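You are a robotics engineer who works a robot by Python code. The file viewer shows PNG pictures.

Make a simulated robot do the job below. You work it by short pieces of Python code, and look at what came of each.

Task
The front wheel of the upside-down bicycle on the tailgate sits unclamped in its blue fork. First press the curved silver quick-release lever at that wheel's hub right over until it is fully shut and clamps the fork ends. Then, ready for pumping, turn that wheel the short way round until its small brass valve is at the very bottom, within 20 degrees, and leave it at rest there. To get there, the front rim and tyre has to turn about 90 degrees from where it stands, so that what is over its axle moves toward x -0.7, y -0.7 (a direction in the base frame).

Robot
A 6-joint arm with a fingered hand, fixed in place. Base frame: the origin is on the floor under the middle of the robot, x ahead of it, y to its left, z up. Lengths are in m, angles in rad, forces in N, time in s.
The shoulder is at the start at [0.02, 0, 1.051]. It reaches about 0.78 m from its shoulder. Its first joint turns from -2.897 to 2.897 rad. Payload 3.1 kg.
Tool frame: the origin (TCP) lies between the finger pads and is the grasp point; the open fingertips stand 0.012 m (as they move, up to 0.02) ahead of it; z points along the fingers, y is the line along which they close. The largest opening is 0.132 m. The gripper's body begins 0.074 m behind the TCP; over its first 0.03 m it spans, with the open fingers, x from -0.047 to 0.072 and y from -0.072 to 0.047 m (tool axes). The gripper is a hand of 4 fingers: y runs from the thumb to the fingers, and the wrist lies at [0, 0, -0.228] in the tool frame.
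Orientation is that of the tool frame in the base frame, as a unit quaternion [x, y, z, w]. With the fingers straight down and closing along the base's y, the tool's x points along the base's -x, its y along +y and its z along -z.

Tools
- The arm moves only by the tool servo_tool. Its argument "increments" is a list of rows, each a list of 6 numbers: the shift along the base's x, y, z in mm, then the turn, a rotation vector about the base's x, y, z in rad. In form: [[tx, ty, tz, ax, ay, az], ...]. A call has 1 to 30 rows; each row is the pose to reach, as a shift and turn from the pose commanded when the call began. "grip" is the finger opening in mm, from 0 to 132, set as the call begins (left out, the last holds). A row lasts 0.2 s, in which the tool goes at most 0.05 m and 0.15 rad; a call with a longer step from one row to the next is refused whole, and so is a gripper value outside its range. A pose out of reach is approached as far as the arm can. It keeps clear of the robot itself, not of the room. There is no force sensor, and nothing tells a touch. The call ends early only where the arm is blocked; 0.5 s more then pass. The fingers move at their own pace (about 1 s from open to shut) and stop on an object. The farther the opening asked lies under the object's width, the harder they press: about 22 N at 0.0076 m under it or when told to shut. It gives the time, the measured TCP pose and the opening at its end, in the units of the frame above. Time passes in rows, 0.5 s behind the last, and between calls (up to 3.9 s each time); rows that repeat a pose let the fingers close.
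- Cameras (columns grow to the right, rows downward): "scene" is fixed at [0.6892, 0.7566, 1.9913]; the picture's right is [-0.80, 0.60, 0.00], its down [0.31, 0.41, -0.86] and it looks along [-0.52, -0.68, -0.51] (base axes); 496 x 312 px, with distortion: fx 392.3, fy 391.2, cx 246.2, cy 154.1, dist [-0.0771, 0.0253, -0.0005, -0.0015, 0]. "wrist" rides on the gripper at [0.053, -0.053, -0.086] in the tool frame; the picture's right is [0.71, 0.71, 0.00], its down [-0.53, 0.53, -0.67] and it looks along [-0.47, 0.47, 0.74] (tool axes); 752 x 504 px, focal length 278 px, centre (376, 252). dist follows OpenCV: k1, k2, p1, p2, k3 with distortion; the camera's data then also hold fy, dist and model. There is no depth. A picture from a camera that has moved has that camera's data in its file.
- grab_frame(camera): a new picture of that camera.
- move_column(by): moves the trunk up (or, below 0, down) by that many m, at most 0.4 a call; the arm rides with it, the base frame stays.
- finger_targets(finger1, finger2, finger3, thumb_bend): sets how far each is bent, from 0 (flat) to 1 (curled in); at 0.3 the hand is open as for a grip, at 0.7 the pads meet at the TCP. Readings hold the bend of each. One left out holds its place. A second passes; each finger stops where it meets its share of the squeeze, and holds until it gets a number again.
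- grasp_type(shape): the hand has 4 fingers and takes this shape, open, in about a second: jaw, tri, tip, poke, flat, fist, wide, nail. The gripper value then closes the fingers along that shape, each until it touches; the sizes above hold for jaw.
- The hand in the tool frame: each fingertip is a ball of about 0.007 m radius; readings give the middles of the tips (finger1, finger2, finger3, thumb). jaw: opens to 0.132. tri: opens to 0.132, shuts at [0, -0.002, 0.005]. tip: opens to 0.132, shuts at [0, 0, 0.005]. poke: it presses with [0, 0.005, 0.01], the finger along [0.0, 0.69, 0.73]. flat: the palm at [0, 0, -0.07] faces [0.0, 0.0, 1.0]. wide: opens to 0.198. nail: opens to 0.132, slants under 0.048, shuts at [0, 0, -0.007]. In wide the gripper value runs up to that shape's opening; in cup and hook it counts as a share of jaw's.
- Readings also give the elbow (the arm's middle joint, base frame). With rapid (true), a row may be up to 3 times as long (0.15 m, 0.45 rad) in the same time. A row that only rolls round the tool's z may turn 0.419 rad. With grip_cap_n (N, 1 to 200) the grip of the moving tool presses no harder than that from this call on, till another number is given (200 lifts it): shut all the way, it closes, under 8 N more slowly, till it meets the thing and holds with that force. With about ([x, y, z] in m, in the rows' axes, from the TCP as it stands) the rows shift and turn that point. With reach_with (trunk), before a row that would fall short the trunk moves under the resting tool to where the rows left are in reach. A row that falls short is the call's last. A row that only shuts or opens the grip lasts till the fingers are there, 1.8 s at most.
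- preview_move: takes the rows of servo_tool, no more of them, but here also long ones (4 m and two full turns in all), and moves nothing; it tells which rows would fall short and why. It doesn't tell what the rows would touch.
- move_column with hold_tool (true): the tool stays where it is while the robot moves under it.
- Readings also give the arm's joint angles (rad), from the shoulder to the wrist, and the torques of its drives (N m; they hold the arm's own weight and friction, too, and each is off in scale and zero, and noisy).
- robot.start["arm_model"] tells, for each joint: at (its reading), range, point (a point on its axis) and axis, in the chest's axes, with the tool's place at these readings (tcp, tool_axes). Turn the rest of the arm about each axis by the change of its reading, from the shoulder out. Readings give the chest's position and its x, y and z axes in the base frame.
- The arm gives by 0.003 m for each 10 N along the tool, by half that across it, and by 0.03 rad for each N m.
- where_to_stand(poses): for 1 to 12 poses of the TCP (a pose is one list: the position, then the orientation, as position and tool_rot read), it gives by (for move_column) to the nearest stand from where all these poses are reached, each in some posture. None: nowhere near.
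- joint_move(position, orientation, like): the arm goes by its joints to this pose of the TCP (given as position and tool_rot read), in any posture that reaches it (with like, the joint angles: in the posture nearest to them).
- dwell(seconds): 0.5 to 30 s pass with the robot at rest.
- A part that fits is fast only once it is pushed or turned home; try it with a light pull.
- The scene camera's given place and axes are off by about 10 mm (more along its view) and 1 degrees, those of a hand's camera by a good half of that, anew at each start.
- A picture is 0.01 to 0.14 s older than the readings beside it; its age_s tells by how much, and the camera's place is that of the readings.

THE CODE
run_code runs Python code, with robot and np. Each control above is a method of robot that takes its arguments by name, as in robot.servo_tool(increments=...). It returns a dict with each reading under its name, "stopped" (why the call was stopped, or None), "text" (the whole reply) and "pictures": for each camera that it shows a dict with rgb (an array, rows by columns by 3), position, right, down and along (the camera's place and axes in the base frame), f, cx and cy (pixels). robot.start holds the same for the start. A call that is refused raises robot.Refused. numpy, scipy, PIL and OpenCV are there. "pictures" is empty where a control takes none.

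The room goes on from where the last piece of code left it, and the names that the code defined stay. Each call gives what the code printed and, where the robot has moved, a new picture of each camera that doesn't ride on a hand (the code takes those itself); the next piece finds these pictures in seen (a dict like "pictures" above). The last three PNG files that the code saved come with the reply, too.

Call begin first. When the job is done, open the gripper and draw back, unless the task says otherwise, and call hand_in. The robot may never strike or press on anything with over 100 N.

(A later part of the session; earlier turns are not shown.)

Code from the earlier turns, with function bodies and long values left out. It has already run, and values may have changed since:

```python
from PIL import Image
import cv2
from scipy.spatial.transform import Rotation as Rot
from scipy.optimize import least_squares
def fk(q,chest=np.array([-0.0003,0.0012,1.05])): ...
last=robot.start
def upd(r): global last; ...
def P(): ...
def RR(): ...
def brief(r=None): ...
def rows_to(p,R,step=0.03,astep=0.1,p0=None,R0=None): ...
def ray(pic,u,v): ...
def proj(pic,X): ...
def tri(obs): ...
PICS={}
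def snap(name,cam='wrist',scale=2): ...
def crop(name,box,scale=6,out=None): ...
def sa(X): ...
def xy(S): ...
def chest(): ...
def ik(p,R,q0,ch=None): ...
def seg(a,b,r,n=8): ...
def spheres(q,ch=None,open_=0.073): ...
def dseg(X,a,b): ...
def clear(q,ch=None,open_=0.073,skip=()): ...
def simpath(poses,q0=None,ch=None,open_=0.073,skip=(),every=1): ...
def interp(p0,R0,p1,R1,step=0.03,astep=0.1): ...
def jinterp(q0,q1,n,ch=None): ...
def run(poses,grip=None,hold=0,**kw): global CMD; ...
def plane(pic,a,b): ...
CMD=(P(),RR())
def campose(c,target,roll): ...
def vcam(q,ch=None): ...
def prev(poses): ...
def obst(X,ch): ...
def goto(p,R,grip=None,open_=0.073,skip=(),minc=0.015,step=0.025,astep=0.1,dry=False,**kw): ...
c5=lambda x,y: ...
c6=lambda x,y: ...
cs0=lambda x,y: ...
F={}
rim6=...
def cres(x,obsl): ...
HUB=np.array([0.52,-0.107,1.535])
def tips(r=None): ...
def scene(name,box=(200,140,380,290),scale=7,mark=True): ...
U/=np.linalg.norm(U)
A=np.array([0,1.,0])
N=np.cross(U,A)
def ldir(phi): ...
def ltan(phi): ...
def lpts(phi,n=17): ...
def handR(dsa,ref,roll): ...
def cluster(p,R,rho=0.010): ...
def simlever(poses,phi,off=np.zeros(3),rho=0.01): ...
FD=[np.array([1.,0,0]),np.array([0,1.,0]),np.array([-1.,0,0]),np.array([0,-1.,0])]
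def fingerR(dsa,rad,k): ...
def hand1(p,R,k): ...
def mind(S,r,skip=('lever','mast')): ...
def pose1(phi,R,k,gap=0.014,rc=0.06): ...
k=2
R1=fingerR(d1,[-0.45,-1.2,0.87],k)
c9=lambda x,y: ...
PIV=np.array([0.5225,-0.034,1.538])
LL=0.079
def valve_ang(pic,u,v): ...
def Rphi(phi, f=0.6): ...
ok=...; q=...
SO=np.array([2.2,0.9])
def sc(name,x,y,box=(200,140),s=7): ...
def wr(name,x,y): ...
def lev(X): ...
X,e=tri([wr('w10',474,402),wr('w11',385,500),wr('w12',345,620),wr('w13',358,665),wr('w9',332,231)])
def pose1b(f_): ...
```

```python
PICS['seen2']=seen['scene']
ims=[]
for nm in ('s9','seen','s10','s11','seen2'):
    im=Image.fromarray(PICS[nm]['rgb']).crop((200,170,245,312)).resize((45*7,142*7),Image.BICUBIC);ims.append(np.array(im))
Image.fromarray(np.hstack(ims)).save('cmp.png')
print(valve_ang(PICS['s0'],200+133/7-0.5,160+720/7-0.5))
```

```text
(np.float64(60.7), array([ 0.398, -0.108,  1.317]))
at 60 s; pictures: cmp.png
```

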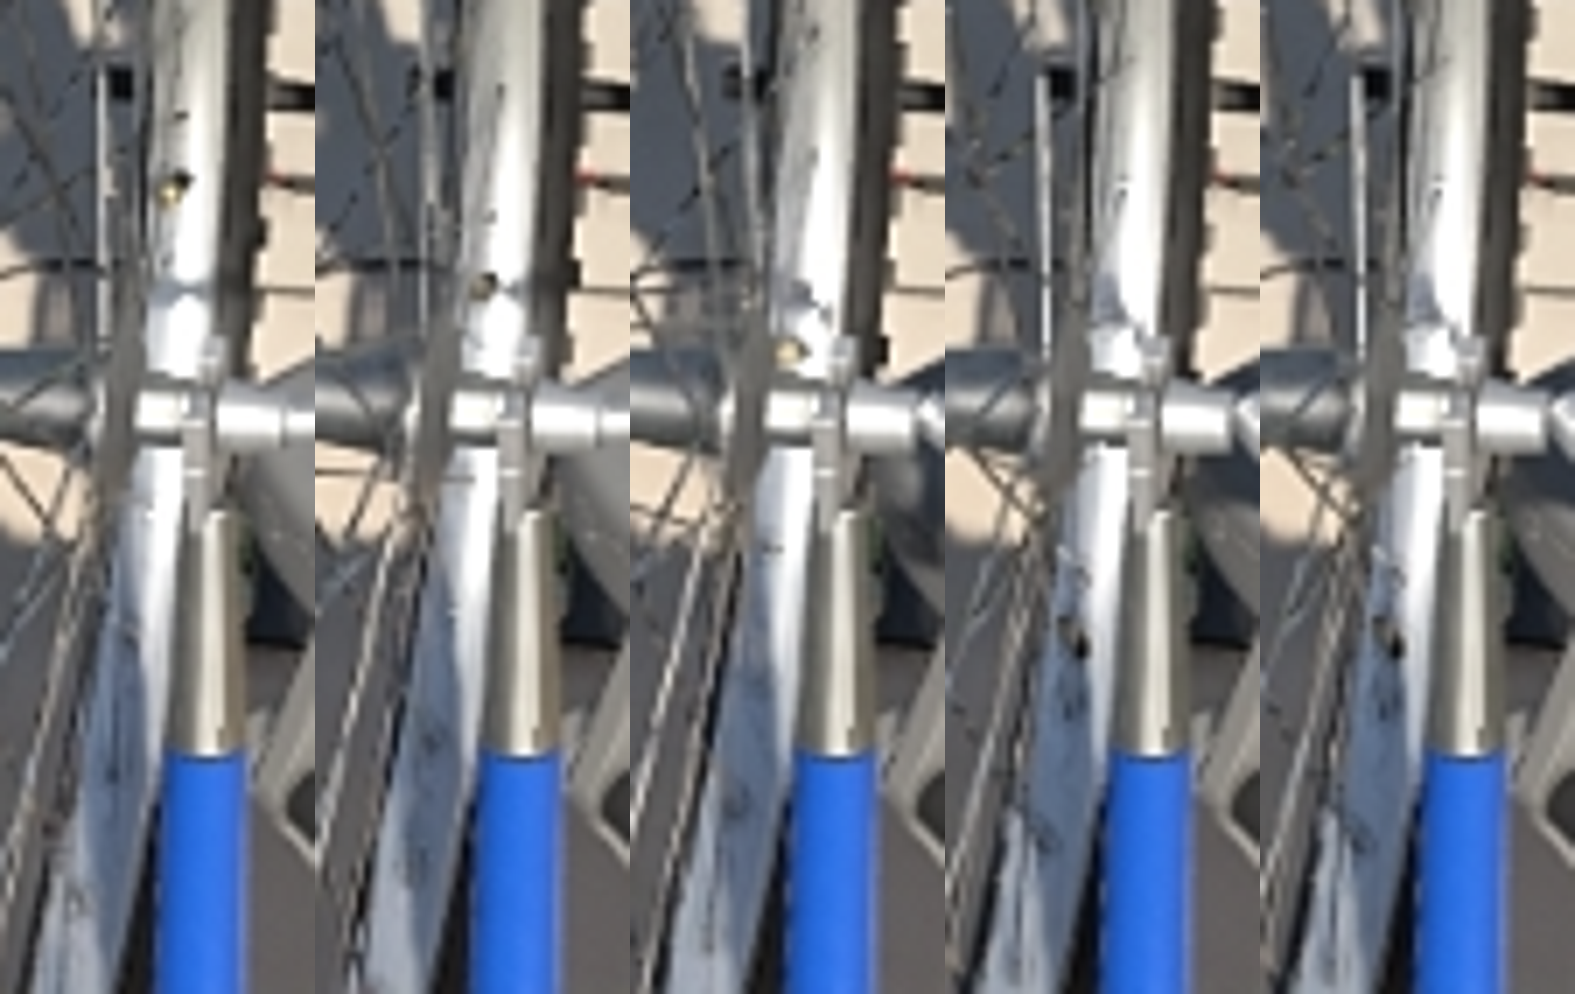

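```python
p1=CMD[0]-xy(ltan(37))*0.015; p2=p1+xy([-0.02,0.05,0.0])
run(interp(*CMD,p1,CMD[1],0.008)+interp(p1,CMD[1],p2,CMD[1],0.02))
scene('s12',box=(200,160,380,310))
upd(robot.dwell(seconds=1.0)); scene('s13',box=(200,160,380,310))
```

```text
ok err 0.0019 0.0039 sa [0.5822 0.0913 1.4836] q [-1.236, 0.621, 0.0, 1.421, -2.391, 1.377, 1.342] tq [0.3, -10.11, 0.35, -4.55, -0.54, 0.42, 0.02] grip 0.0017 chest z 1.2493 t 61.1
at 62 s; pictures: scene, s12.png, s13.png
```

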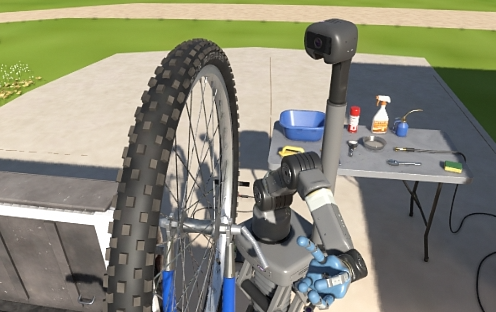

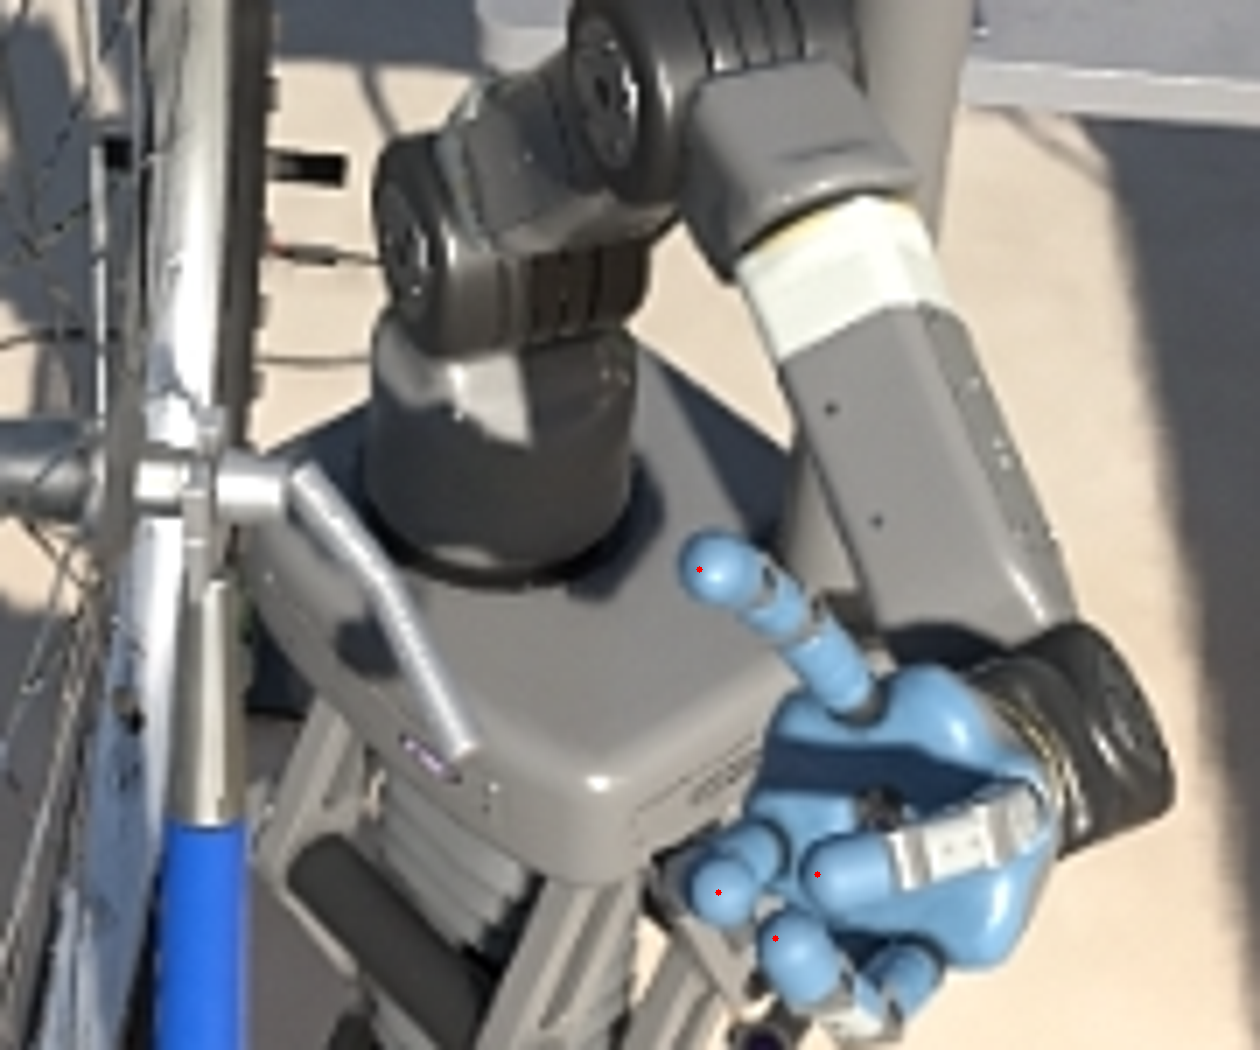

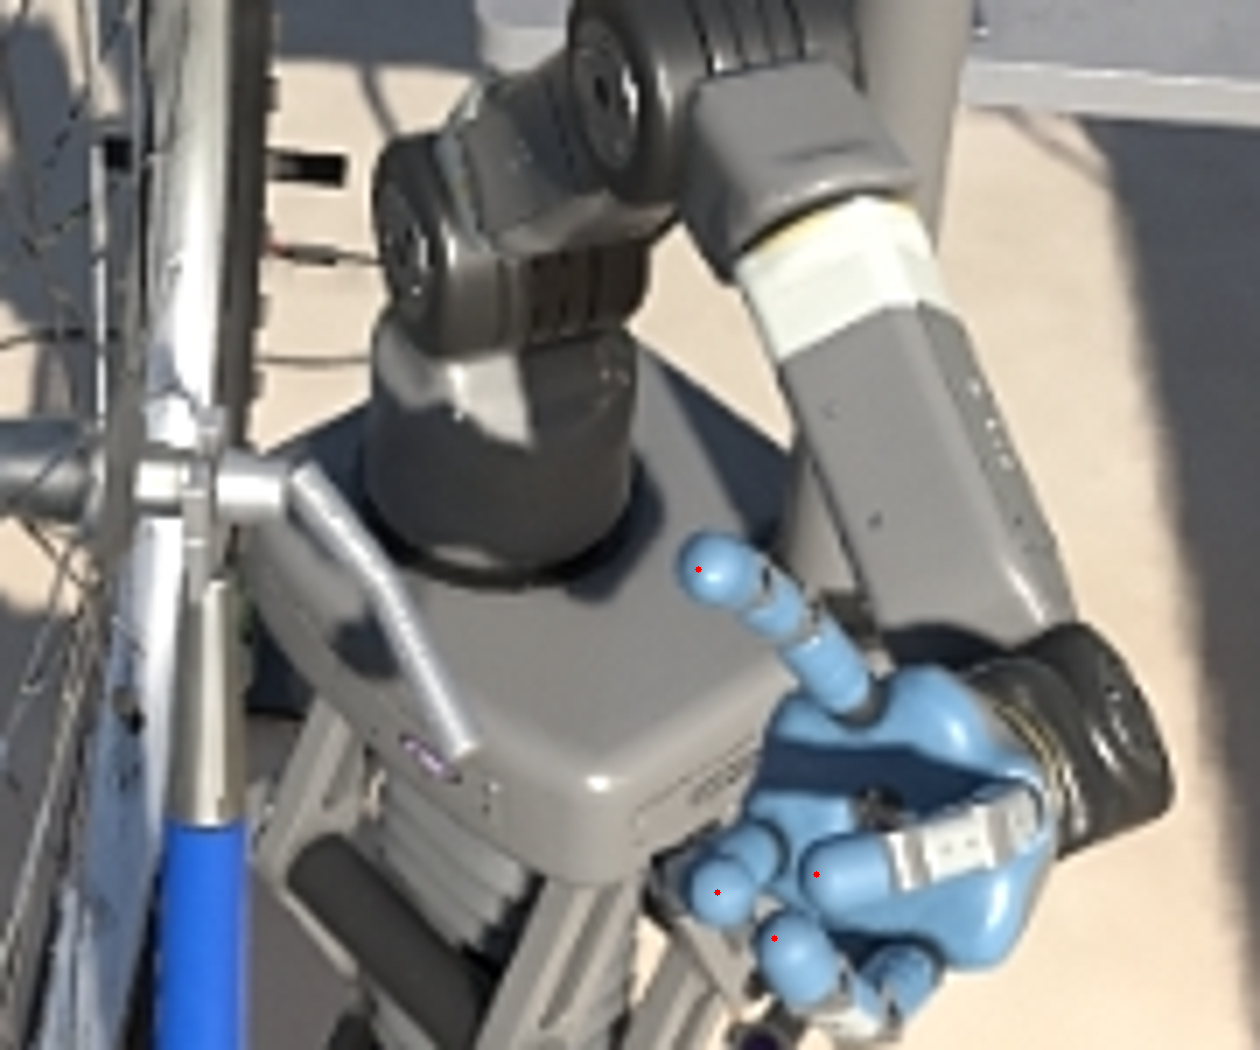

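```python
LEV=[PIV,PIV+LL*ldir(37)]
p,R=campose(xy([0.47,0.2,1.50]),xy([0.53,-0.03,1.53]),4.1)
goto(CMD[0]+xy([-0.03,0.02,0.0]),CMD[1])
if goto(p,R,grip=132): 
    upd(robot.dwell(seconds=1.0));snap('w15')
```

```text
plan q [-1.31  0.57  0.    1.53 -2.35  1.46  1.33] err 0.000 worst (0.034, 'fing', 'lever') 2
ok err 0.0027 0.0039 sa [0.5562 0.1102 1.4838] q [-1.307, 0.56, 0.0, 1.525, -2.356, 1.452, 1.328] tq [0.1, -9.8, 0.23, -4.69, -0.48, 0.46, -0.02] grip 0.0017 chest z 1.2493 t 63.0
plan q [-1.44  0.44  0.    0.91 -1.24  1.45  1.52] err 0.000 worst (0.049, 'fing', 'lever') 15
ok err 0.0027 0.0067 sa [0.499  0.0907 1.516 ] q [-1.443, 0.436, 0.0, 0.892, -1.237, 1.447, 1.499] tq [-0.51, -8.3, 0.23, -4.59, -0.75, -0.16, -0.06] grip 0.1322 chest z 1.2493 t 66.5
at 68 s; pictures: scene, w15.png
```

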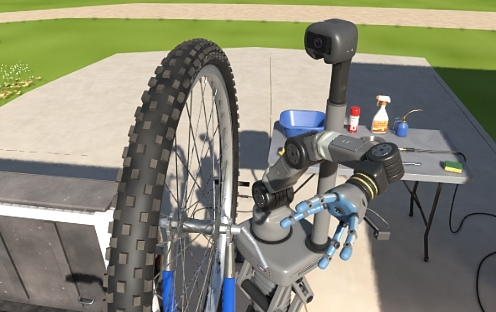

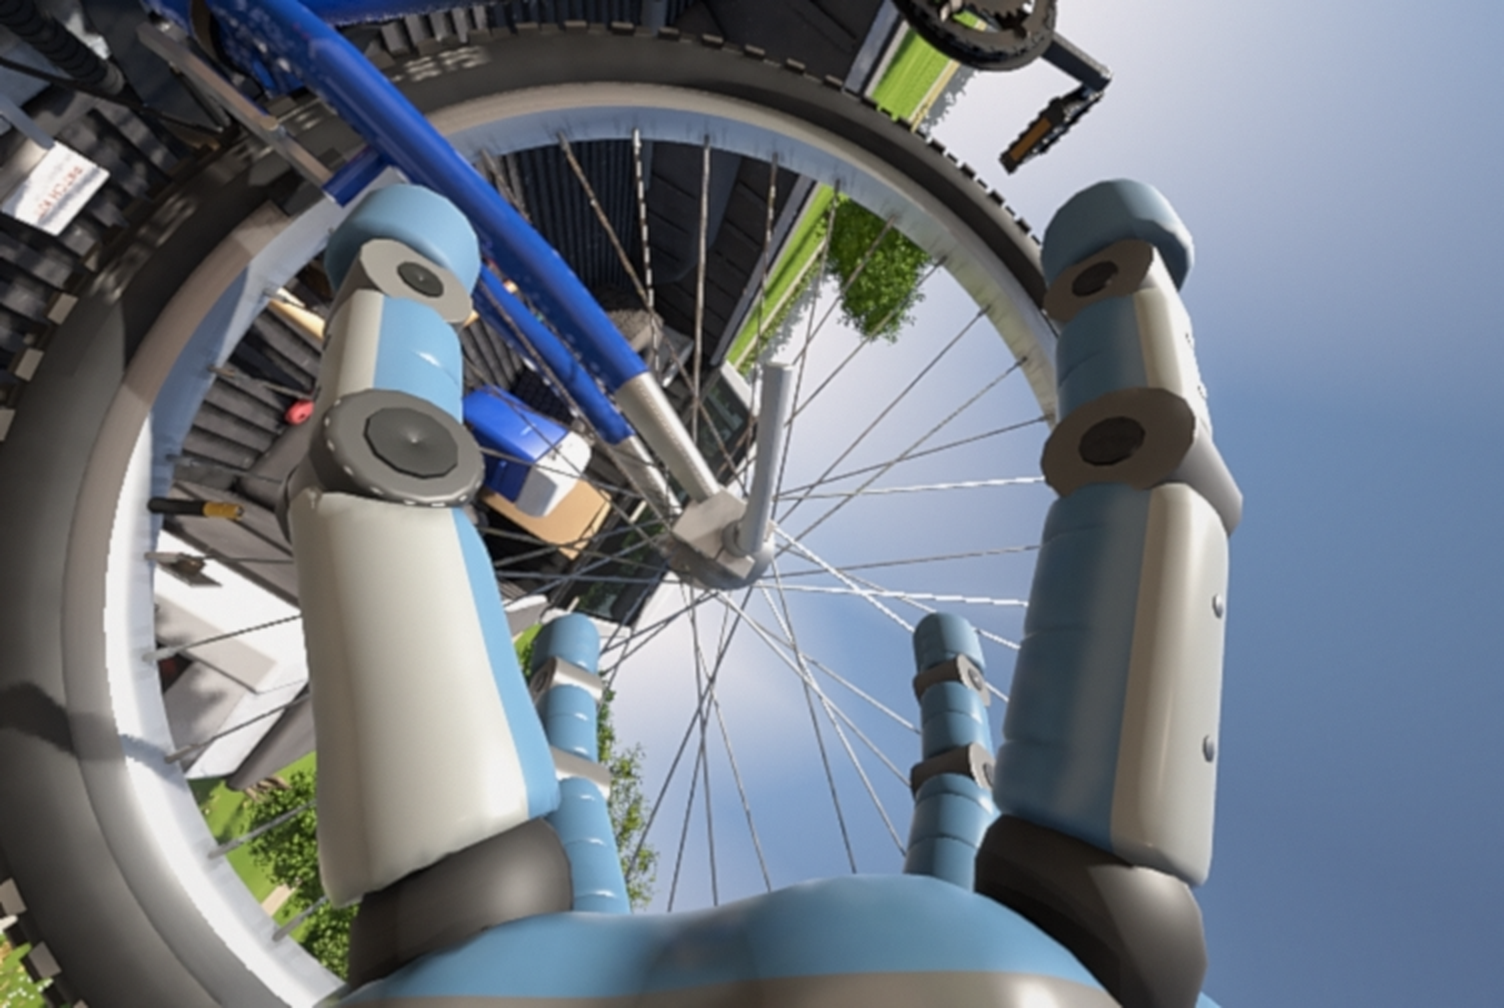

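```python
def onplane(pic,u,v,a=-0.107):
    o,d=ray(pic,u,v);o=sa(o);d=sa(d);X=o+d*(a-o[1])/d[1];D=X-HUB
    return X.round(4),round(float(np.hypot(D[0],D[2])),4),round(float(np.degrees(np.arctan2(-D[2],-D[0]))),1)
print(onplane(*wr('w15',152,506)),onplane(*wr('w15',240,511)))
X,e=tri([wr('w15',781,367),sc('s13',467,750,(200,160))]);print(sa(X),lev(X),e)
for uv in [(781,367),(762,460),(750,548)]:
    o,d=ray(*wr('w15',*uv));o=sa(o);d=sa(d)
    for a in (0.013,-0.005,-0.03):
        print(uv,a,lev(xy(o+d*(a-o[1])/d[1])))
q0=np.array(last['joint angles'])
for cs,tg in (([0.36,0.15,1.58],[0.38,-0.1,1.75]),([0.25,0.08,1.60],[0.38,-0.1,1.76])):
  for roll in np.arange(2.4,5.6,0.4):
    p,R=campose(xy(cs),xy(tg),roll)
    q,e=ik(p,R,q0)
    print(cs,round(roll,2),sa(p).round(3),q.round(2),round(e,3),clear(q)[:2])
```

```text
(array([ 0.3883, -0.107 ,  1.3167]), 0.2549, 58.9) (array([ 0.4055, -0.107 ,  1.3451]), 0.2218, 58.9)
[0.5688 0.0138 1.507 ] r 0.0731 phi 40.9 n 0.0068 [array([-0.2, -2.7]), array([-0.3, -1.2])]
(781, 367) 0.013 r 0.0713 phi 41.3 n 0.0069
(781, 367) -0.005 r 0.0669 phi 25.7 n 0.0136
(781, 367) -0.03 r 0.0698 phi 3.3 n 0.0230
(762, 460) 0.013 r 0.0508 phi 67.7 n -0.0051
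(762, 460) -0.005 r 0.0368 phi 51.9 n 0.0004
(762, 460) -0.03 r 0.0278 phi 8.3 n 0.0082
(750, 548) 0.013 r 0.0484 phi 103.7 n -0.0137
(750, 548) -0.005 r 0.0310 phi 110.7 n -0.0089
(750, 548) -0.03 r 0.0110 phi 158.6 n -0.0023
[0.36, 0.15, 1.58] 2.4 [0.367 0.055 1.643] [-1.4   0.94  0.    0.03 -2.3   2.01 -0.71] 0.078 [(0.033, 'upper', 'mast'), (0.088, 'fing', 'spokes')]
[0.36, 0.15, 1.58] 2.8 [0.367 0.055 1.643] [-1.48  0.85  0.    0.07 -2.09  2.01 -0.3 ] 0.066 [(0.024, 'upper', 'mast'), (0.07, 'fore', 'mast')]
[0.36, 0.15, 1.58] 3.2 [0.368 0.055 1.643] [-1.55  0.7   0.    0.23 -1.9   2.01  0.13] 0.042 [(0.015, 'upper', 'mast'), (0.042, 'fore', 'mast')]
[0.36, 0.15, 1.58] 3.6 [0.368 0.055 1.643] [-1.6   0.64  0.    0.25 -1.8   1.91  0.44] 0.01 [(0.009, 'upper', 'mast'), (0.028, 'fore', 'mast')]
[0.36, 0.15, 1.58] 4.0 [0.369 0.055 1.643] [-1.64  0.23  0.    1.01 -1.71  1.78  1.11] 0.0 [(0.008, 'fore', 'mast'), (0.012, 'upper', 'mast')]
[0.36, 0.15, 1.58] 4.4 [0.369 0.056 1.644] [-1.63 -0.01  0.    1.47 -1.83  1.6   1.62] 0.0 [(0.011, 'fore', 'mast'), (0.049, 'upper', 'mast')]
[0.36, 0.15, 1.58] 4.8 [0.369 0.056 1.644] [-1.56 -0.13  0.    1.78 -2.07  1.48  2.13] 0.0 [(0.023, 'fore', 'mast'), (0.074, 'upper', 'mast')]
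[0.36, 0.15, 1.58] 5.2 [0.369 0.056 1.645] [-1.43 -0.14  0.    1.97 -2.38  1.49  2.68] 0.0 [(0.037, 'fore', 'mast'), (0.074, 'upper', 'mast')]
[0.25, 0.08, 1.6] 2.4 [0.304 0.004 1.666] [-1.54  0.57  0.    0.27 -2.02  2.01 -0.63] 0.008 [(0.016, 'upper', 'mast'), (0.031, 'fore', 'mast')]
[0.25, 0.08, 1.6] 2.8 [0.304 0.004 1.666] [-1.63  0.21  0.    0.81 -1.75  1.99 -0.06] 0.0 [(0.009, 'fore', 'mast'), (0.014, 'upper', 'mast')]
[0.25, 0.08, 1.6] 3.2 [0.305 0.004 1.666] [-1.7  -0.02  0.    1.07 -1.61  1.84  0.32] 0.0 [(0.004, 'fore', 'mast'), (0.032, 'fing', 'tyre')]
[0.25, 0.08, 1.6] 3.6 [0.305 0.005 1.666] [-1.74 -0.26  0.    1.36 -1.54  1.62  0.68] 0.0 [(-0.002, 'fore', 'mast'), (0.007, 'wrist', 'mast')]
[0.25, 0.08, 1.6] 4.0 [0.305 0.005 1.666] [-1.71 -0.48  0.    1.65 -1.55  1.33  1.05] 0.0 [(0.003, 'fore', 'mast'), (0.003, 'wrist', 'mast')]
[0.25, 0.08, 1.6] 4.4 [0.305 0.006 1.666] [-1.51 -0.67  0.    1.91 -1.67  0.91  1.51] 0.0 [(0.018, 'fing', 'tyre'), (0.029, 'fing', 'spokes')]
[0.25, 0.08, 1.6] 4.8 [0.305 0.006 1.667] [-1.16 -0.75  0.    2.13 -2.28  0.53  2.51] 0.0 [(0.03, 'fing', 'spokes'), (0.031, 'fing', 'tyre')]
[0.25, 0.08, 1.6] 5.2 [0.305 0.006 1.667] [-1.23 -0.7   0.    2.23 -2.54  0.82  3.  ] 0.029 [(0.046, 'fing', 'tyre'), (0.05, 'fing', 'spokes')]
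at 68 s; pictures: none, as the robot has not moved
```

```python
WR=0.305
def wpt(psi,r=WR,a=-0.107): return np.array([HUB[0]-r*np.cos(np.radians(psi)),a,HUB[2]-r*np.sin(np.radians(psi))])
def tippose(S,R,k=2): return xy(S)-R.apply(FD[k]*0.073+[0,0,0.005])
for dd in ([0.6,-0.55,0.58],[0.5,-0.7,0.5],[0.4,-0.55,0.73],[0.3,-0.7,0.65],[0.7,-0.45,0.55]):
  for k in (1,2):
    R=fingerR(dd,[0,-1,0],k);q=q0;print(dd,k)
    for psi in (-20,-40,-60,-80):
        p=tippose(wpt(psi,a=-0.073),R,k);q,e=ik(p,R,q)
        print('   ',psi,q.round(2),round(e,3),clear(q,skip=('fing',))[:2])
```

```text
[0.6, -0.55, 0.58] 1
    -20 [-2.04 -0.64  0.    1.98 -2.09  1.69  3.  ] 0.074 [(-0.026, 'fore', 'mast'), (-0.026, 'wrist', 'mast')]
    -40 [-1.62 -0.23  0.    1.3  -1.93  1.32  3.  ] 0.056 [(0.016, 'fore', 'mast'), (0.03, 'wrist', 'mast')]
    -60 [-1.31  0.3   0.    0.5  -1.83  1.01  3.  ] 0.02 [(0.042, 'upper', 'mast'), (0.047, 'fore', 'mast')]
    -80 [-1.09  0.55  0.    0.18 -1.69  0.67  3.  ] 0.042 [(0.06, 'upper', 'mast'), (0.062, 'upper', 'tyre')]
[0.6, -0.55, 0.58] 2
    -20 [-1.66 -0.5   0.    2.11 -2.19  1.63  2.06] 0.0 [(0.009, 'fore', 'mast'), (0.014, 'wrist', 'mast')]
    -40 [-1.46 -0.29  0.    1.61 -2.15  1.3   1.93] 0.0 [(0.036, 'fore', 'mast'), (0.064, 'wrist', 'mast')]
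    -60 [-1.28  0.11  0.    0.9  -2.    1.    1.73] 0.0 [(0.048, 'upper', 'mast'), (0.05, 'fore', 'mast')]
    -80 [-1.09  0.53  0.    0.25 -1.76  0.68  1.52] 0.041 [(0.06, 'upper', 'mast'), (0.062, 'upper', 'tyre')]
[0.5, -0.7, 0.5] 1
    -20 [-1.89 -0.39  0.    1.66 -2.03  1.78  3.  ] 0.083 [(-0.024, 'fore', 'mast'), (-0.023, 'wrist', 'mast')]
    -40 [-1.55  0.09  0.    0.84 -1.96  1.48  3.  ] 0.047 [(0.021, 'fore', 'mast'), (0.034, 'upper', 'mast')]
    -60 [-1.29  0.47  0.    0.25 -1.86  1.08  3.  ] 0.01 [(0.044, 'upper', 'mast'), (0.06, 'fore', 'mast')]
    -80 [-1.11  0.58  0.    0.15 -1.72  0.77  3.  ] 0.073 [(0.059, 'upper', 'mast'), (0.065, 'upper', 'tyre')]
[0.5, -0.7, 0.5] 2
    -20 [-1.63 -0.35  0.    1.9  -2.11  1.76  2.05] 0.0 [(0.014, 'fore', 'mast'), (0.037, 'wrist', 'mast')]
    -40 [-1.47 -0.11  0.    1.33 -2.09  1.45  1.85] 0.0 [(0.034, 'fore', 'mast'), (0.071, 'upper', 'mast')]
    -60 [-1.29  0.47  0.    0.25 -1.86  1.08  1.42] 0.01 [(0.044, 'upper', 'mast'), (0.06, 'fore', 'mast')]
    -80 [-1.1   0.54  0.    0.25 -1.82  0.78  1.57] 0.072 [(0.059, 'upper', 'mast'), (0.064, 'upper', 'tyre')]
[0.4, -0.55, 0.73] 1
    -20 [-2.24 -0.77  0.    2.14 -2.31  1.79  3.  ] 0.111 [(-0.009, 'fore', 'mast'), (-0.009, 'wrist', 'mast')]
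    -40 [-1.66 -0.08  0.    1.06 -2.05  1.41  3.  ] 0.103 [(0.01, 'fore', 'mast'), (0.038, 'wrist', 'mast')]
    -60 [-1.29  0.56  0.    0.03 -1.89  0.94  3.  ] 0.039 [(0.043, 'upper', 'mast'), (0.069, 'fore', 'mast')]
    -80 [-1.08  0.61  0.    0.03 -1.68  0.63  3.  ] 0.061 [(0.061, 'upper', 'mast'), (0.062, 'upper', 'tyre')]
[0.4, -0.55, 0.73] 2
    -20 [-1.52 -0.41  0.    2.15 -2.38  1.76  2.4 ] 0.0 [(0.029, 'fore', 'mast'), (0.048, 'wrist', 'mast')]
    -40 [-1.37 -0.22  0.    1.65 -2.38  1.44  2.3 ] 0.0 [(0.046, 'fore', 'mast'), (0.074, 'upper', 'mast')]
    -60 [-1.22  0.17  0.    0.95 -2.3   1.12  2.17] 0.0 [(0.05, 'upper', 'mast'), (0.055, 'fore', 'mast')]
    -80 [-1.07  0.59  0.    0.25 -2.14  0.73  2.  ] 0.042 [(0.059, 'upper', 'tyre'), (0.062, 'upper', 'mast')]
[0.3, -0.7, 0.65] 1
    -20 [-2.14 -0.57  0.    1.89 -2.29  1.9   3.  ] 0.128 [(-0.047, 'fore', 'mast'), (-0.047, 'wrist', 'mast')]
    -40 [-1.51  0.56  0.    0.03 -2.11  1.36  3.  ] 0.068 [(0.02, 'upper', 'mast'), (0.035, 'fore', 'mast')]
    -60 [-1.3   0.55  0.    0.03 -1.9   1.01  3.  ] 0.046 [(0.043, 'upper', 'mast'), (0.067, 'fore', 'mast')]
    -80 [-1.1   0.6   0.    0.03 -1.69  0.73  3.  ] 0.092 [(0.059, 'upper', 'mast'), (0.059, 'wrist', 'tyre')]
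[0.3, -0.7, 0.65] 2
    -20 [-1.52 -0.27  0.    1.93 -2.29  1.88  2.4 ] 0.0 [(0.028, 'fore', 'mast'), (0.069, 'wrist', 'mast')]
    -40 [-1.39 -0.06  0.    1.38 -2.3   1.56  2.24] 0.0 [(0.039, 'fore', 'mast'), (0.062, 'upper', 'mast')]
    -60 [-1.25  0.53  0.    0.25 -2.14  1.1   1.88] 0.008 [(0.048, 'upper', 'mast'), (0.073, 'fore', 'mast')]
    -80 [-1.08  0.59  0.    0.25 -2.12  0.83  2.02] 0.072 [(0.061, 'upper', 'mast'), (0.061, 'upper', 'tyre')]
[0.7, -0.45, 0.55] 1
    -20 [-2.06 -0.72  0.    2.06 -2.05  1.61  3.  ] 0.054 [(-0.011, 'fore', 'mast'), (-0.011, 'wrist', 'mast')]
    -40 [-1.6  -0.38  0.    1.49 -1.89  1.19  3.  ] 0.041 [(0.017, 'fore', 'mast'), (0.02, 'wrist', 'mast')]
    -60 [-1.29  0.04  0.    0.89 -1.76  0.89  3.  ] 0.017 [(0.049, 'fore', 'mast'), (0.053, 'upper', 'mast')]
    -80 [-1.08  0.49  0.    0.25 -1.55  0.62  2.87] 0.027 [(0.06, 'upper', 'tyre'), (0.061, 'upper', 'mast')]
[0.7, -0.45, 0.55] 2
    -20 [-1.72 -0.62  0.    2.18 -2.15  1.51  1.93] 0.0 [(0.001, 'fore', 'mast'), (0.001, 'wrist', 'mast')]
    -40 [-1.47 -0.4   0.    1.69 -2.09  1.16  1.84] 0.0 [(0.034, 'fore', 'mast'), (0.045, 'wrist', 'mast')]
    -60 [-1.26 -0.03  0.    1.07 -1.92  0.88  1.67] 0.0 [(0.052, 'fore', 'mast'), (0.061, 'upper', 'mast')]
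    -80 [-1.08  0.49  0.    0.25 -1.55  0.62  1.29] 0.027 [(0.06, 'upper', 'tyre'), (0.061, 'upper', 'mast')]
at 68 s; pictures: none, as the robot has not moved
```

```python
k=2;RW=fingerR([0.55,-0.45,0.7],[0,-1,0],k)
if goto(xy([0.42,0.09,1.62]),RW) and goto(tippose(wpt(-60,a=-0.03),RW),RW):
    snap('w16');scene('s14',box=(180,20,330,180),scale=7)
    if goto(tippose(wpt(-28,a=-0.03),RW),RW): snap('w17')
```

```text
plan q [-1.42  0.17  0.    1.73 -2.38  1.63  2.5 ] err 0.000 worst (0.09, 'fing', 'lever') 12
ok err 0.0033 0.0054 sa [0.419  0.0914 1.6228] q [-1.424, 0.166, 0.0, 1.716, -2.381, 1.618, 2.48] tq [0.28, -6.26, 0.27, -4.82, -0.56, 0.3, -0.01] grip 0.1322 chest z 1.2493 t 70.4
plan q [-1.35  0.08  0.    1.07 -2.25  1.06  1.99] err 0.000 worst (0.039, 'fing', 'tyre') 9
ok err 0.0029 0.0070 sa [0.3856 0.0368 1.8243] q [-1.346, 0.082, 0.0, 1.051, -2.244, 1.04, 1.972] tq [0.14, -5.07, 0.35, -4.07, -0.48, -0.07, 0.04] grip 0.1322 chest z 1.2493 t 73.2
plan q [-1.66 -0.38  0.    1.99 -2.35  1.59  2.13] err 0.000 worst (0.039, 'fing', 'tyre') 7
ok err 0.0025 0.0070 sa [0.2697 0.0371 1.7026] q [-1.658, -0.387, 0.0, 1.983, -2.349, 1.576, 2.114] tq [0.15, -0.97, 0.33, -4.7, -0.5, 0.1, 0.0] grip 0.1322 chest z 1.2484 t 75.2
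at 75 s; pictures: scene, w16.png, s14.png, w17.png
```

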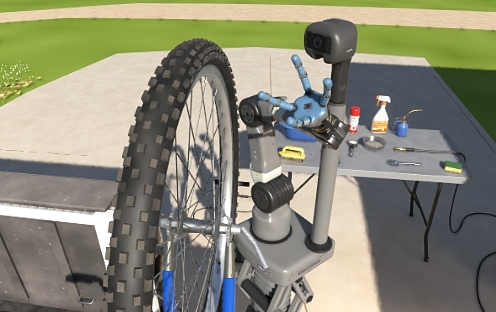

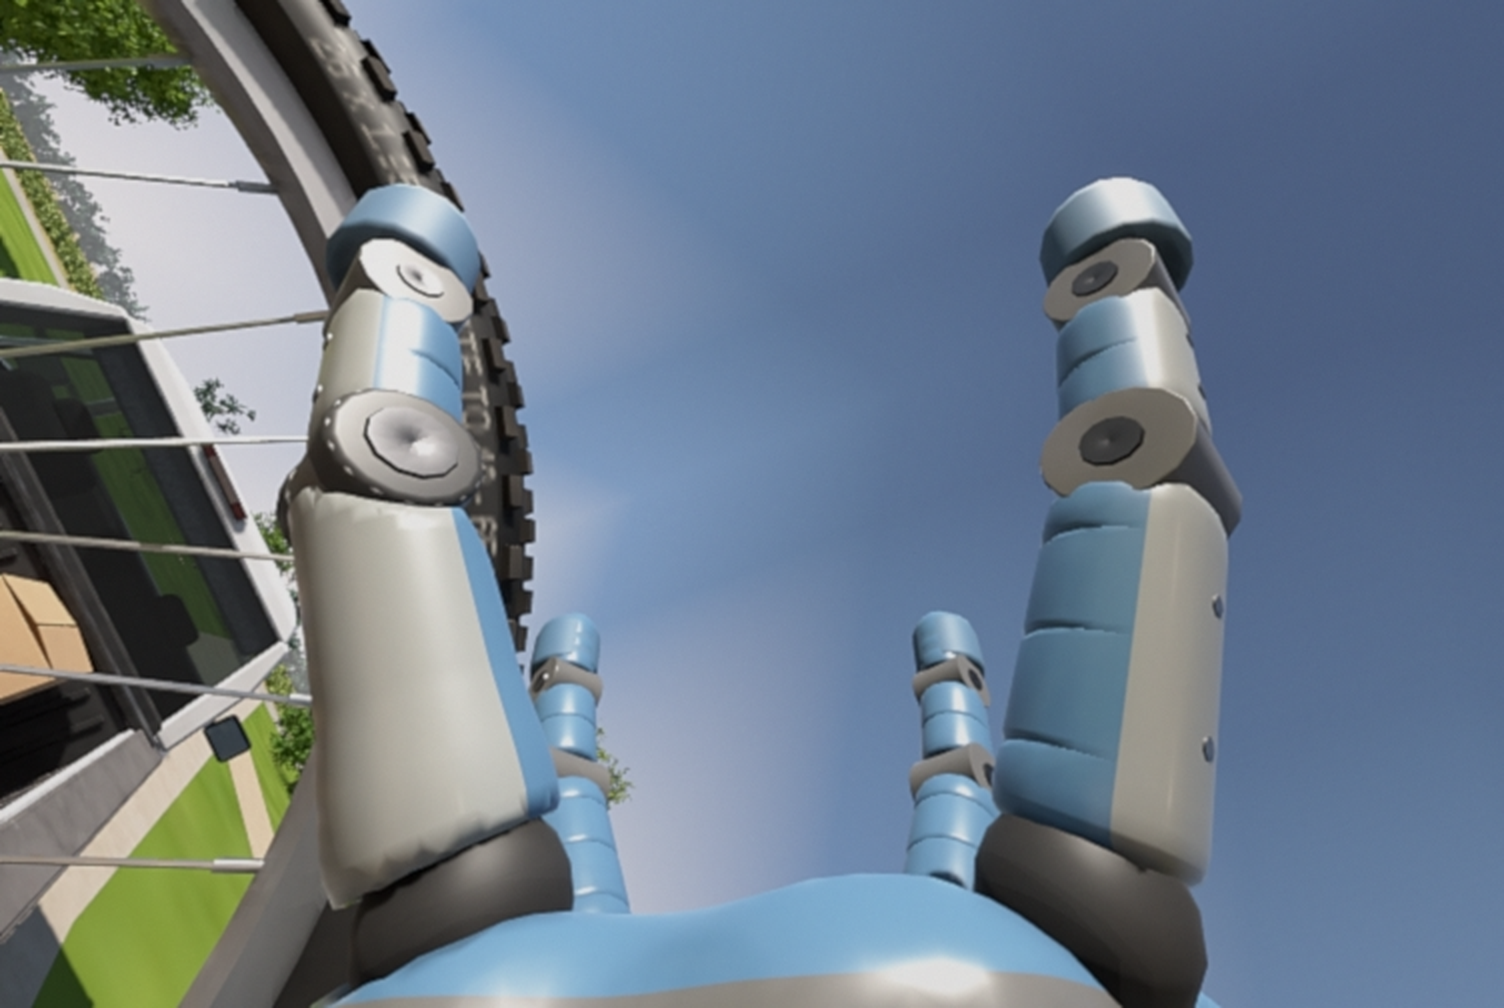

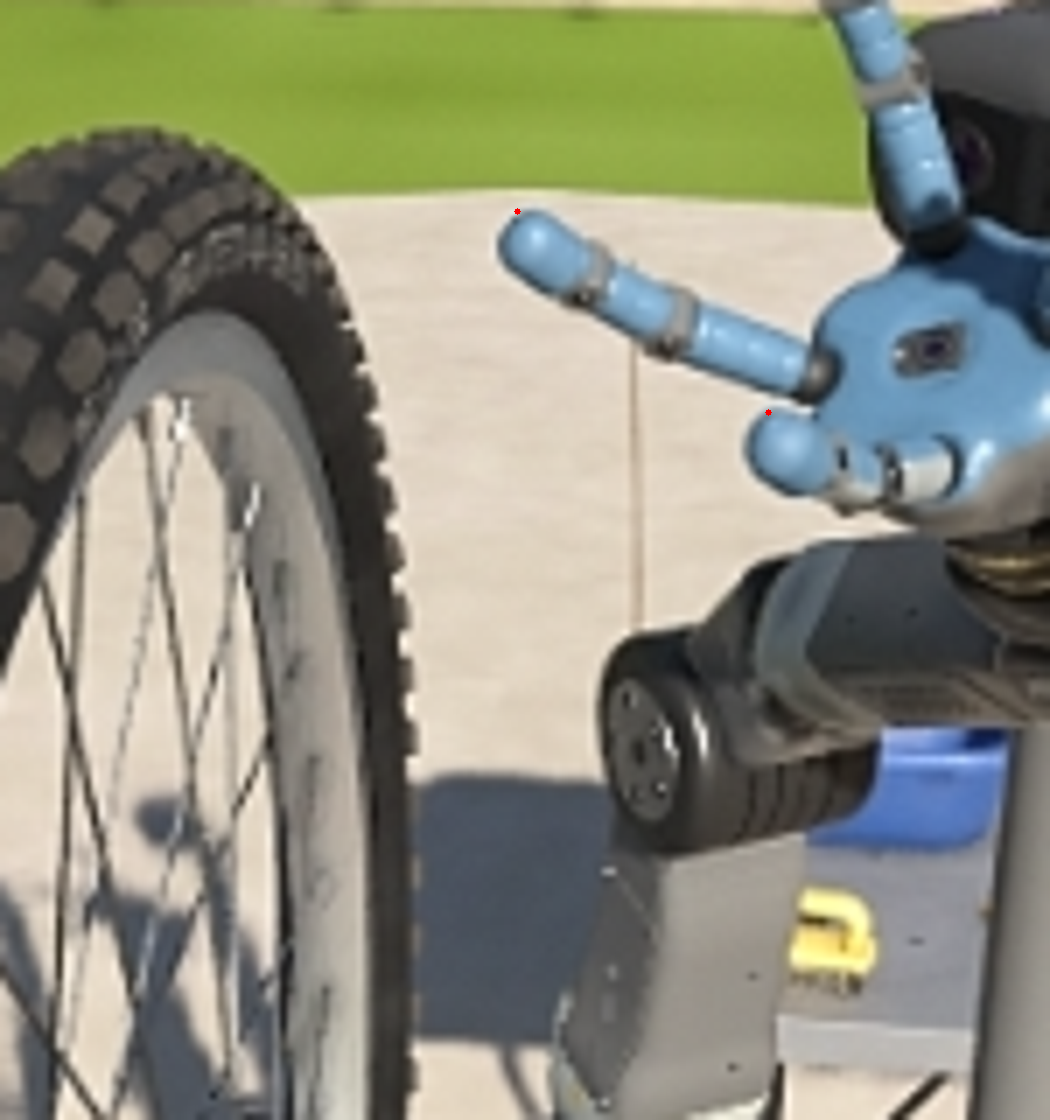

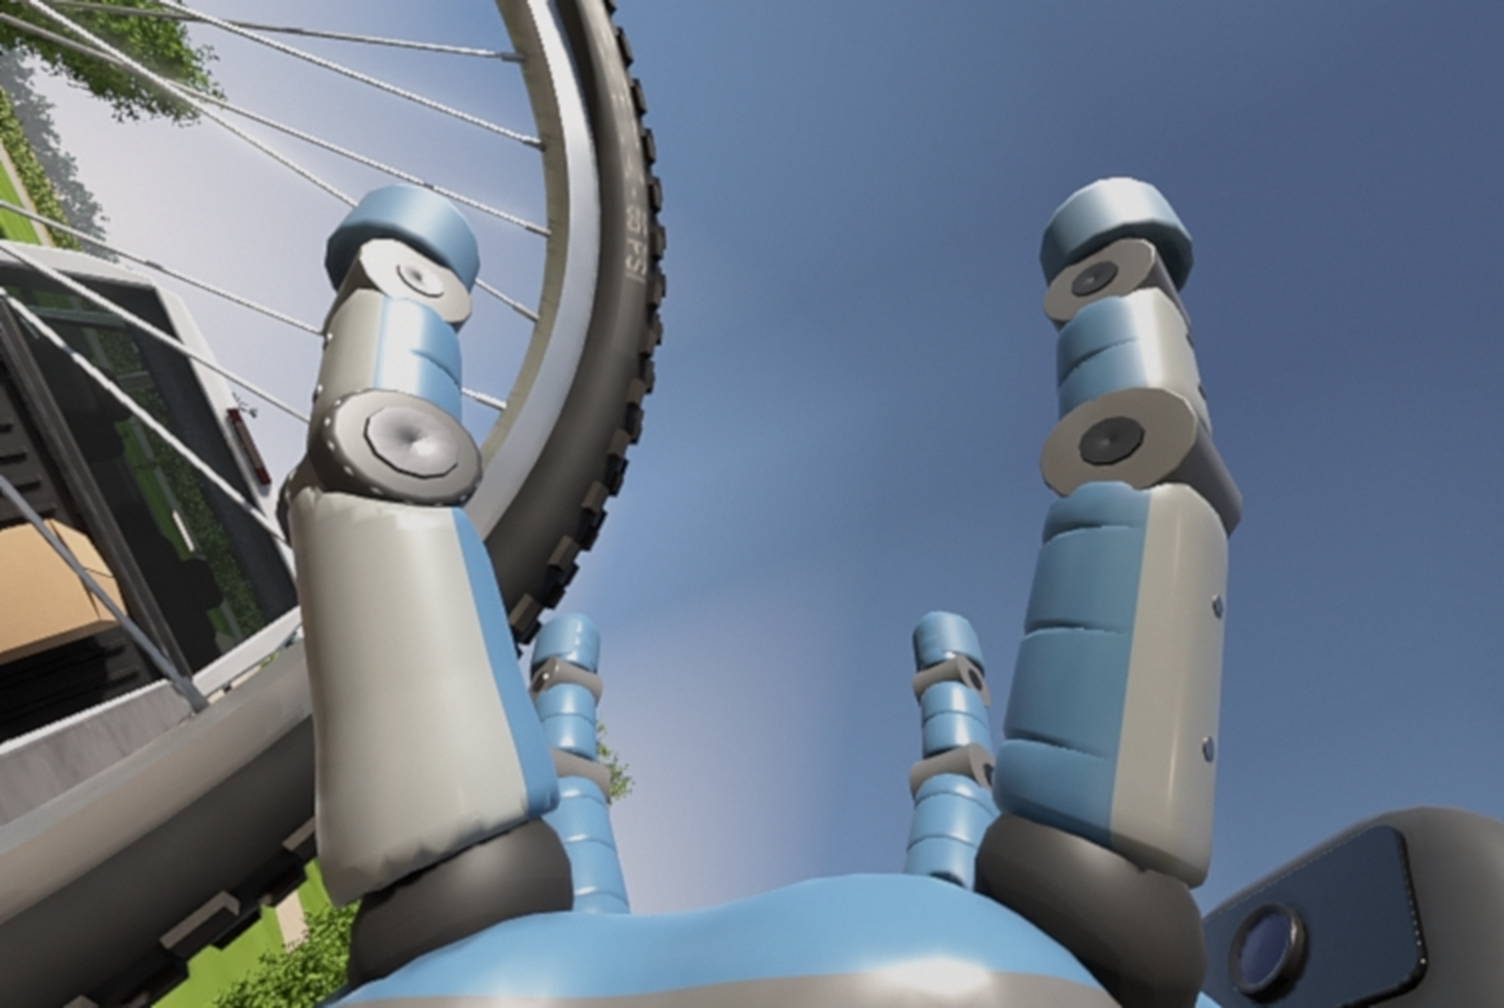

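```python
NP={'w15':[(487,152),(562,137),(636,132),(707,139),(777,154),(838,183),(896,218),(945,259),(986,308),(1024,360),(268,297),(216,368),(170,459),(150,555),(147,656),(170,756),(212,853),(276,938)],
'w16':[(190,60),(277,189),(328,316),(262,865)],
'w17':[(523,57),(543,145),(549,233),(537,319),(505,407),(203,708)]}
for nm,pts in NP.items():
    print(nm,[onplane(*wr(nm,*uv))[1:] for uv in pts])
```

```text
w15 [(0.2489, 115.6), (0.2479, 125.5), (0.2485, 135.6), (0.2487, 145.6), (0.2514, 156.0), (0.2499, 166.0), (0.2511, 176.4), (0.2518, -173.7), (0.2505, -163.7), (0.2534, -153.6), (0.2492, 84.0), (0.2502, 74.5), (0.2527, 63.9), (0.2531, 53.9), (0.2548, 44.0), (0.2551, 34.0), (0.257, 23.9), (0.2586, 13.7)]
w16 [(0.2606, -102.8), (0.2626, -93.3), (0.2625, -83.4), (0.2656, -45.0)]
w17 [(0.2607, -83.0), (0.2618, -73.5), (0.2634, -63.7), (0.2645, -54.1), (0.2655, -44.4), (0.2648, -15.3)]
at 75 s; pictures: none, as the robot has not moved
```

```python
NP.update({'w6':[uv for uv in rim6],'w5':[(643,270),(691,293),(734,322),(843,421),(872,461),(897,501),(917,549),(932,596),(228,264),(150,312),(55,380)],
 'w9':[(513,31),(541,119),(560,199),(571,267),(575,327),(574,386),(360,822),(266,915)],
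 'w10':[(597,69),(622,167),(634,252),(644,327),(645,394)],
 'w14':[(672,76),(657,171),(643,249),(620,311),(598,371),(120,908)]})
grp={'w15':0,'w16':0,'w17':0,'w5':1,'w6':1,'w9':2,'w10':2,'w14':0}
ang0={0:4.0}
lab={}
for nm,pts in NP.items():
    an=np.array([onplane(*wr(nm,*uv))[2] for uv in pts]); print(nm,an)
ST={'corner':[c5(268,385),c6(198,462),c9(153,184),wr('w10',223,388),wr('w11',159,513)],
    'tip':[c5(806,774),c6(686,1054),c9(496,452),wr('w10',679,690)],
    'blue':[wr('w5',627,380),wr('w6',588,333),wr('w15',630,381)]}
def adj(pic,x):
    M=np.c_[pic['right'],pic['down'],pic['along']];M2=M@Rot.from_rotvec(x[3:6]).as_matrix()
    d=dict(pic);d.update(position=pic['position']+M@x[:3],right=M2[:,0],down=M2[:,1],along=M2[:,2]);return d
A0={0:4.0,1:6.3,2:7.0}
def wheelpt(w,psi,r):
    Rw=Rot.from_rotvec([w[3],0,w[4]]);psi=np.radians(psi)
    return w[:3]+Rw.apply(np.c_[-r*np.cos(psi),0*psi,-r*np.sin(psi)])
def res(x,show=False):
    cam=x[:6];w=x[6:11];r=x[11];an=x[12:15];out=[]
    for nm,pts in NP.items():
        g=grp[nm];a=np.array([onplane(*wr(nm,*uv))[2] for uv in pts]);idx=np.round((a-A0[g])/10)
        e=proj(adj(PICS[nm],cam),xy(wheelpt(w,idx*10+an[g],r)))-(np.array(pts)/2-0.25);out+=list(e.ravel())
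        if show:print(nm,np.abs(e).max(1).round(1))
    for i,(nm,obs) in enumerate(ST.items()):
        e=[(proj(adj(p,cam),xy(x[15+3*i:18+3*i]))[0]-[u,v]) for p,u,v in obs];out+=list(np.ravel(e))
        if show:print(nm,x[15+3*i:18+3*i],np.round(e,1).tolist())
    return np.r_[out,cam[:3]/0.004,cam[3:]/0.007]
x0=np.r_[np.zeros(6),HUB,0,0,0.25,4,6.3,7,F['plate corner'],F['tip'],F['blue']]
o=least_squares(res,x0,loss='soft_l1',f_scale=1.0,x_scale=np.r_[[0.003]*3,[0.01]*3,[0.003]*3,0.01,0.01,0.003,1,1,1,[0.003]*9]);res(o.x,True);print(o.x[:6],o.x[6:15])
```

```text
w15 [ 115.6  125.5  135.6  145.6  156.   166.   176.4 -173.7 -163.7 -153.6
   84.    74.5   63.9   53.9   44.    34.    23.9   13.7]
w16 [-102.8  -93.3  -83.4  -45. ]
w17 [-83.  -73.5 -63.7 -54.1 -44.4 -15.3]
w6 [ 117.   127.   137.5  147.4  157.5  167.7  177.8 -172.1 -162.5 -152.4
 -142.4 -132.4 -122.7 -113.2   84.9   76.1   65.8   55.9   45.7   35.6
   25.6   15.7]
w5 [ 137.4  147.6  157.7 -171.8 -161.5 -152.  -141.5 -131.9   75.8   65.7
   55.1]
w9 [-161.1 -151.1 -140.7 -130.9 -121.5 -111.7  -42.9  -33.3]
w10 [-161.1 -151.  -141.  -131.  -121.4]
w14 [-173.1 -163.2 -152.8 -143.6 -133.3  -45.4]
w15 [2.2 1.3 0.9 0.6 0.8 0.2 0.7 0.3 0.8 0.4 3.2 2.3 1.8 0.9 0.1 0.8 0.4 1.8]
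w16 [0.6 0.7 1.4 0.7]
w17 [1.1 1.7 0.9 1.2 1.6 0.6]
w6 [1.3 0.5 0.8 0.7 0.5 1.4 0.9 0.4 1.2 1.1 1.7 1.1 2.  3.5 6.  1.  0.9 1.4
 0.9 0.9 1.2 1.2]
w5 [1.  0.6 0.2 1.1 1.4 1.6 1.2 0.7 1.6 6.7 2.7]
w9 [0.6 0.6 0.7 0.1 1.8 2.2 1.3 1. ]
w10 [0.3 0.4 1.  0.5 0.9]
w14 [1.5 1.  1.9 0.4 0.7 3.6]
corner [ 0.5083 -0.0555  1.5095] [[-1.2, 0.2], [0.3, -0.1], [-1.9, 0.7], [1.6, -1.4], [-0.2, 0.5]]
tip [0.4741 0.0076 1.5792] [[-1.0, -0.2], [0.1, -0.0], [1.0, 0.4], [-0.3, -0.2]]
blue [ 0.5543 -0.0522  1.4537] [[-0.1, -0.1], [0.4, 0.2], [-0.3, -0.2]]
[-0.0012 -0.0039 -0.0036  0.0007  0.0062  0.0047] [ 0.5219 -0.1095  1.5385  0.0012 -0.0042  0.2606  5.4038  7.0294  7.6068]
at 75 s; pictures: none, as the robot has not moved
```

```python
CAMX=o.x[:6].copy();HUB=o.x[6:9].copy();WFIT=o.x[6:11].copy()
def wp(psi,da,r=WR):
    return wheelpt(WFIT,np.array([psi]),r)[0]+[0,da,0]
def tread(pic=None):
    pic=pic or robot.grab_frame(camera='scene')['pictures']['scene']
    psi=np.arange(-175,-112,0.1)
    cols=[]
    for da in np.linspace(-0.012,0.02,17):
        uv=proj(pic,xy(wheelpt(WFIT,psi,0.31+np.sqrt(0.024**2-da**2))+[0,da,0]))+SO
        cols.append(cv2.remap(pic['rgb'].mean(2).astype(np.float32),uv[:,:1].astype(np.float32),uv[:,1:].astype(np.float32),cv2.INTER_LINEAR)[:,0])
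    T=np.array(cols);T=T-cv2.GaussianBlur(T,(0,0),sigmaX=40,sigmaY=0.1);return T
def shift(T0,T1,m=25):
    sc_=[np.sum(T0[:,m:-m]*np.roll(T1,-d,1)[:,m:-m]) for d in range(-m,m+1)];return (np.argmax(sc_)-m)*0.1
def tip3(): return sa(tips()[2])
psi=-28
run(interp(*CMD,tippose(wp(psi,0.042),RW),RW,0.008))
T0=tread()
for da in np.arange(0.040,0.0275,-0.001):
    psi-=0.4
    run([(tippose(wp(psi,da),RW),RW)])
    T1=tread();s_=shift(T0,T1)
    print('  da %.3f tip a %.4f'%(da,tip3()[1]-wp(psi,0)[1]),'bend',last['bend'][2],'dev',sa(P()-CMD[0]),'shift',s_)
    if abs(s_)>=0.25: break
scene('s15',box=(180,20,330,180))
```

```text
ok err 0.0025 0.0060 sa [0.2708 0.0005 1.7065] q [-1.518, -0.476, 0.0, 2.03, -2.354, 1.447, 2.182] tq [-0.55, -0.95, 0.4, -4.82, -0.44, 0.09, -0.04] grip 0.1322 chest z 1.2484 t 76.6
ok err 0.0030 0.0078 sa [ 0.2709 -0.0023  1.7087] q [-1.504, -0.478, 0.0, 2.023, -2.354, 1.433, 2.185] tq [0.34, -0.45, 0.25, -4.67, -0.45, -0.02, -0.02] grip 0.1322 chest z 1.2484 t 77.3
  da 0.040 tip a 0.0389 bend 0.3 dev [-0.0003 -0.0012  0.0028] shift 0.0
ok err 0.0019 0.0078 sa [ 0.2721 -0.0021  1.7097] q [-1.497, -0.478, 0.0, 2.019, -2.354, 1.424, 2.189] tq [-0.55, -0.22, 0.19, -4.72, -0.48, 0.14, -0.04] grip 0.1322 chest z 1.2484 t 77.9
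  da 0.039 tip a 0.0391 bend 0.3 dev [-0.0001  0.      0.0019] shift 0.0
ok err 0.0033 0.0078 sa [ 0.2733 -0.0045  1.7127] q [-1.487, -0.475, 0.0, 2.007, -2.354, 1.41, 2.19] tq [0.01, -0.67, 0.31, -4.47, -0.54, 0.08, 0.03] grip 0.1322 chest z 1.2484 t 78.4
  da 0.038 tip a 0.0368 bend 0.3 dev [ 0.     -0.0013  0.003 ] shift 0.0
ok err 0.0023 0.0078 sa [ 0.274  -0.0056  1.7133] q [-1.478, -0.473, 0.0, 2.0, -2.354, 1.401, 2.19] tq [-0.11, -1.18, 0.35, -4.43, -0.52, 0.03, 0.03] grip 0.1322 chest z 1.2484 t 78.9
  da 0.037 tip a 0.0356 bend 0.3 dev [-0.0003 -0.0014  0.0018] shift 0.0
ok err 0.0038 0.0078 sa [ 0.2759 -0.0059  1.717 ] q [-1.473, -0.473, 0.0, 1.991, -2.354, 1.391, 2.189] tq [0.3, -0.58, 0.35, -4.22, -0.57, -0.01, 0.04] grip 0.1322 chest z 1.2484 t 79.6
  da 0.036 tip a 0.0353 bend 0.3 dev [ 0.0006 -0.0008  0.0036] shift 0.0
ok err 0.0015 0.0065 sa [ 0.2764 -0.0064  1.7167] q [-1.461, -0.471, 0.0, 1.986, -2.354, 1.379, 2.197] tq [0.1, -0.56, 0.37, -4.52, -0.56, 0.08, 0.01] grip 0.1322 chest z 1.2484 t 80.1
  da 0.035 tip a 0.0348 bend 0.3 dev [-0.     -0.0003  0.0015] shift 0.0
ok err 0.0024 0.0091 sa [ 0.2785 -0.0076  1.7192] q [-1.454, -0.468, 0.0, 1.977, -2.354, 1.372, 2.196] tq [0.24, -0.47, 0.28, -4.62, -0.56, 0.0, 0.04] grip 0.1322 chest z 1.2484 t 80.8
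  da 0.034 tip a 0.0337 bend 0.3 dev [ 0.001  -0.0004  0.0022] shift 0.0
ok err 0.0023 0.0091 sa [ 0.2787 -0.0079  1.7211] q [-1.445, -0.464, 0.0, 1.967, -2.354, 1.361, 2.197] tq [0.3, -1.26, 0.31, -4.07, -0.55, -0.02, 0.02] grip 0.1322 chest z 1.2484 t 81.5
  da 0.033 tip a 0.0333 bend 0.3 dev [0.0001 0.0003 0.0022] shift 0.0
ok err 0.0023 0.0091 sa [ 0.2801 -0.0098  1.7228] q [-1.44, -0.464, 0.0, 1.96, -2.353, 1.351, 2.197] tq [0.41, -0.38, 0.26, -4.4, -0.54, 0.0, 0.03] grip 0.1322 chest z 1.2484 t 82.1
  da 0.032 tip a 0.0314 bend 0.3 dev [ 0.0004 -0.0006  0.0021] shift 0.0
ok err 0.0025 0.0091 sa [ 0.2809 -0.0117  1.7245] q [-1.429, -0.463, 0.0, 1.951, -2.353, 1.339, 2.199] tq [0.38, -0.29, 0.3, -4.58, -0.57, 0.06, 0.02] grip 0.1322 chest z 1.2484 t 82.7
  da 0.031 tip a 0.0295 bend 0.3 dev [ 0.     -0.0015  0.002 ] shift 0.0
ok err 0.0015 0.0065 sa [ 0.2828 -0.0117  1.7254] q [-1.417, -0.459, 0.0, 1.946, -2.353, 1.33, 2.206] tq [0.02, -0.77, 0.29, -4.48, -0.53, 0.03, 0.01] grip 0.1322 chest z 1.2484 t 83.2
  da 0.030 tip a 0.0295 bend 0.3 dev [ 0.0009 -0.0005  0.0011] shift 0.0
ok err 0.0010 0.0065 sa [ 0.2832 -0.0115  1.7268] q [-1.414, -0.457, 0.0, 1.936, -2.353, 1.321, 2.203] tq [0.44, -0.47, 0.31, -4.68, -0.58, 0.01, 0.01] grip 0.1322 chest z 1.2484 t 83.9
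  da 0.029 tip a 0.0297 bend 0.3 dev [0.0001 0.0007 0.0007] shift 0.0
ok err 0.0032 0.0065 sa [ 0.2843 -0.0135  1.731 ] q [-1.403, -0.454, 0.0, 1.927, -2.353, 1.309, 2.206] tq [0.43, -0.39, 0.39, -4.55, -0.51, 0.09, 0.07] grip 0.1322 chest z 1.2484 t 84.5
  da 0.028 tip a 0.0278 bend 0.3 dev [ 0.     -0.0003  0.0031] shift 0.0
at 85 s; pictures: scene, s15.png
```

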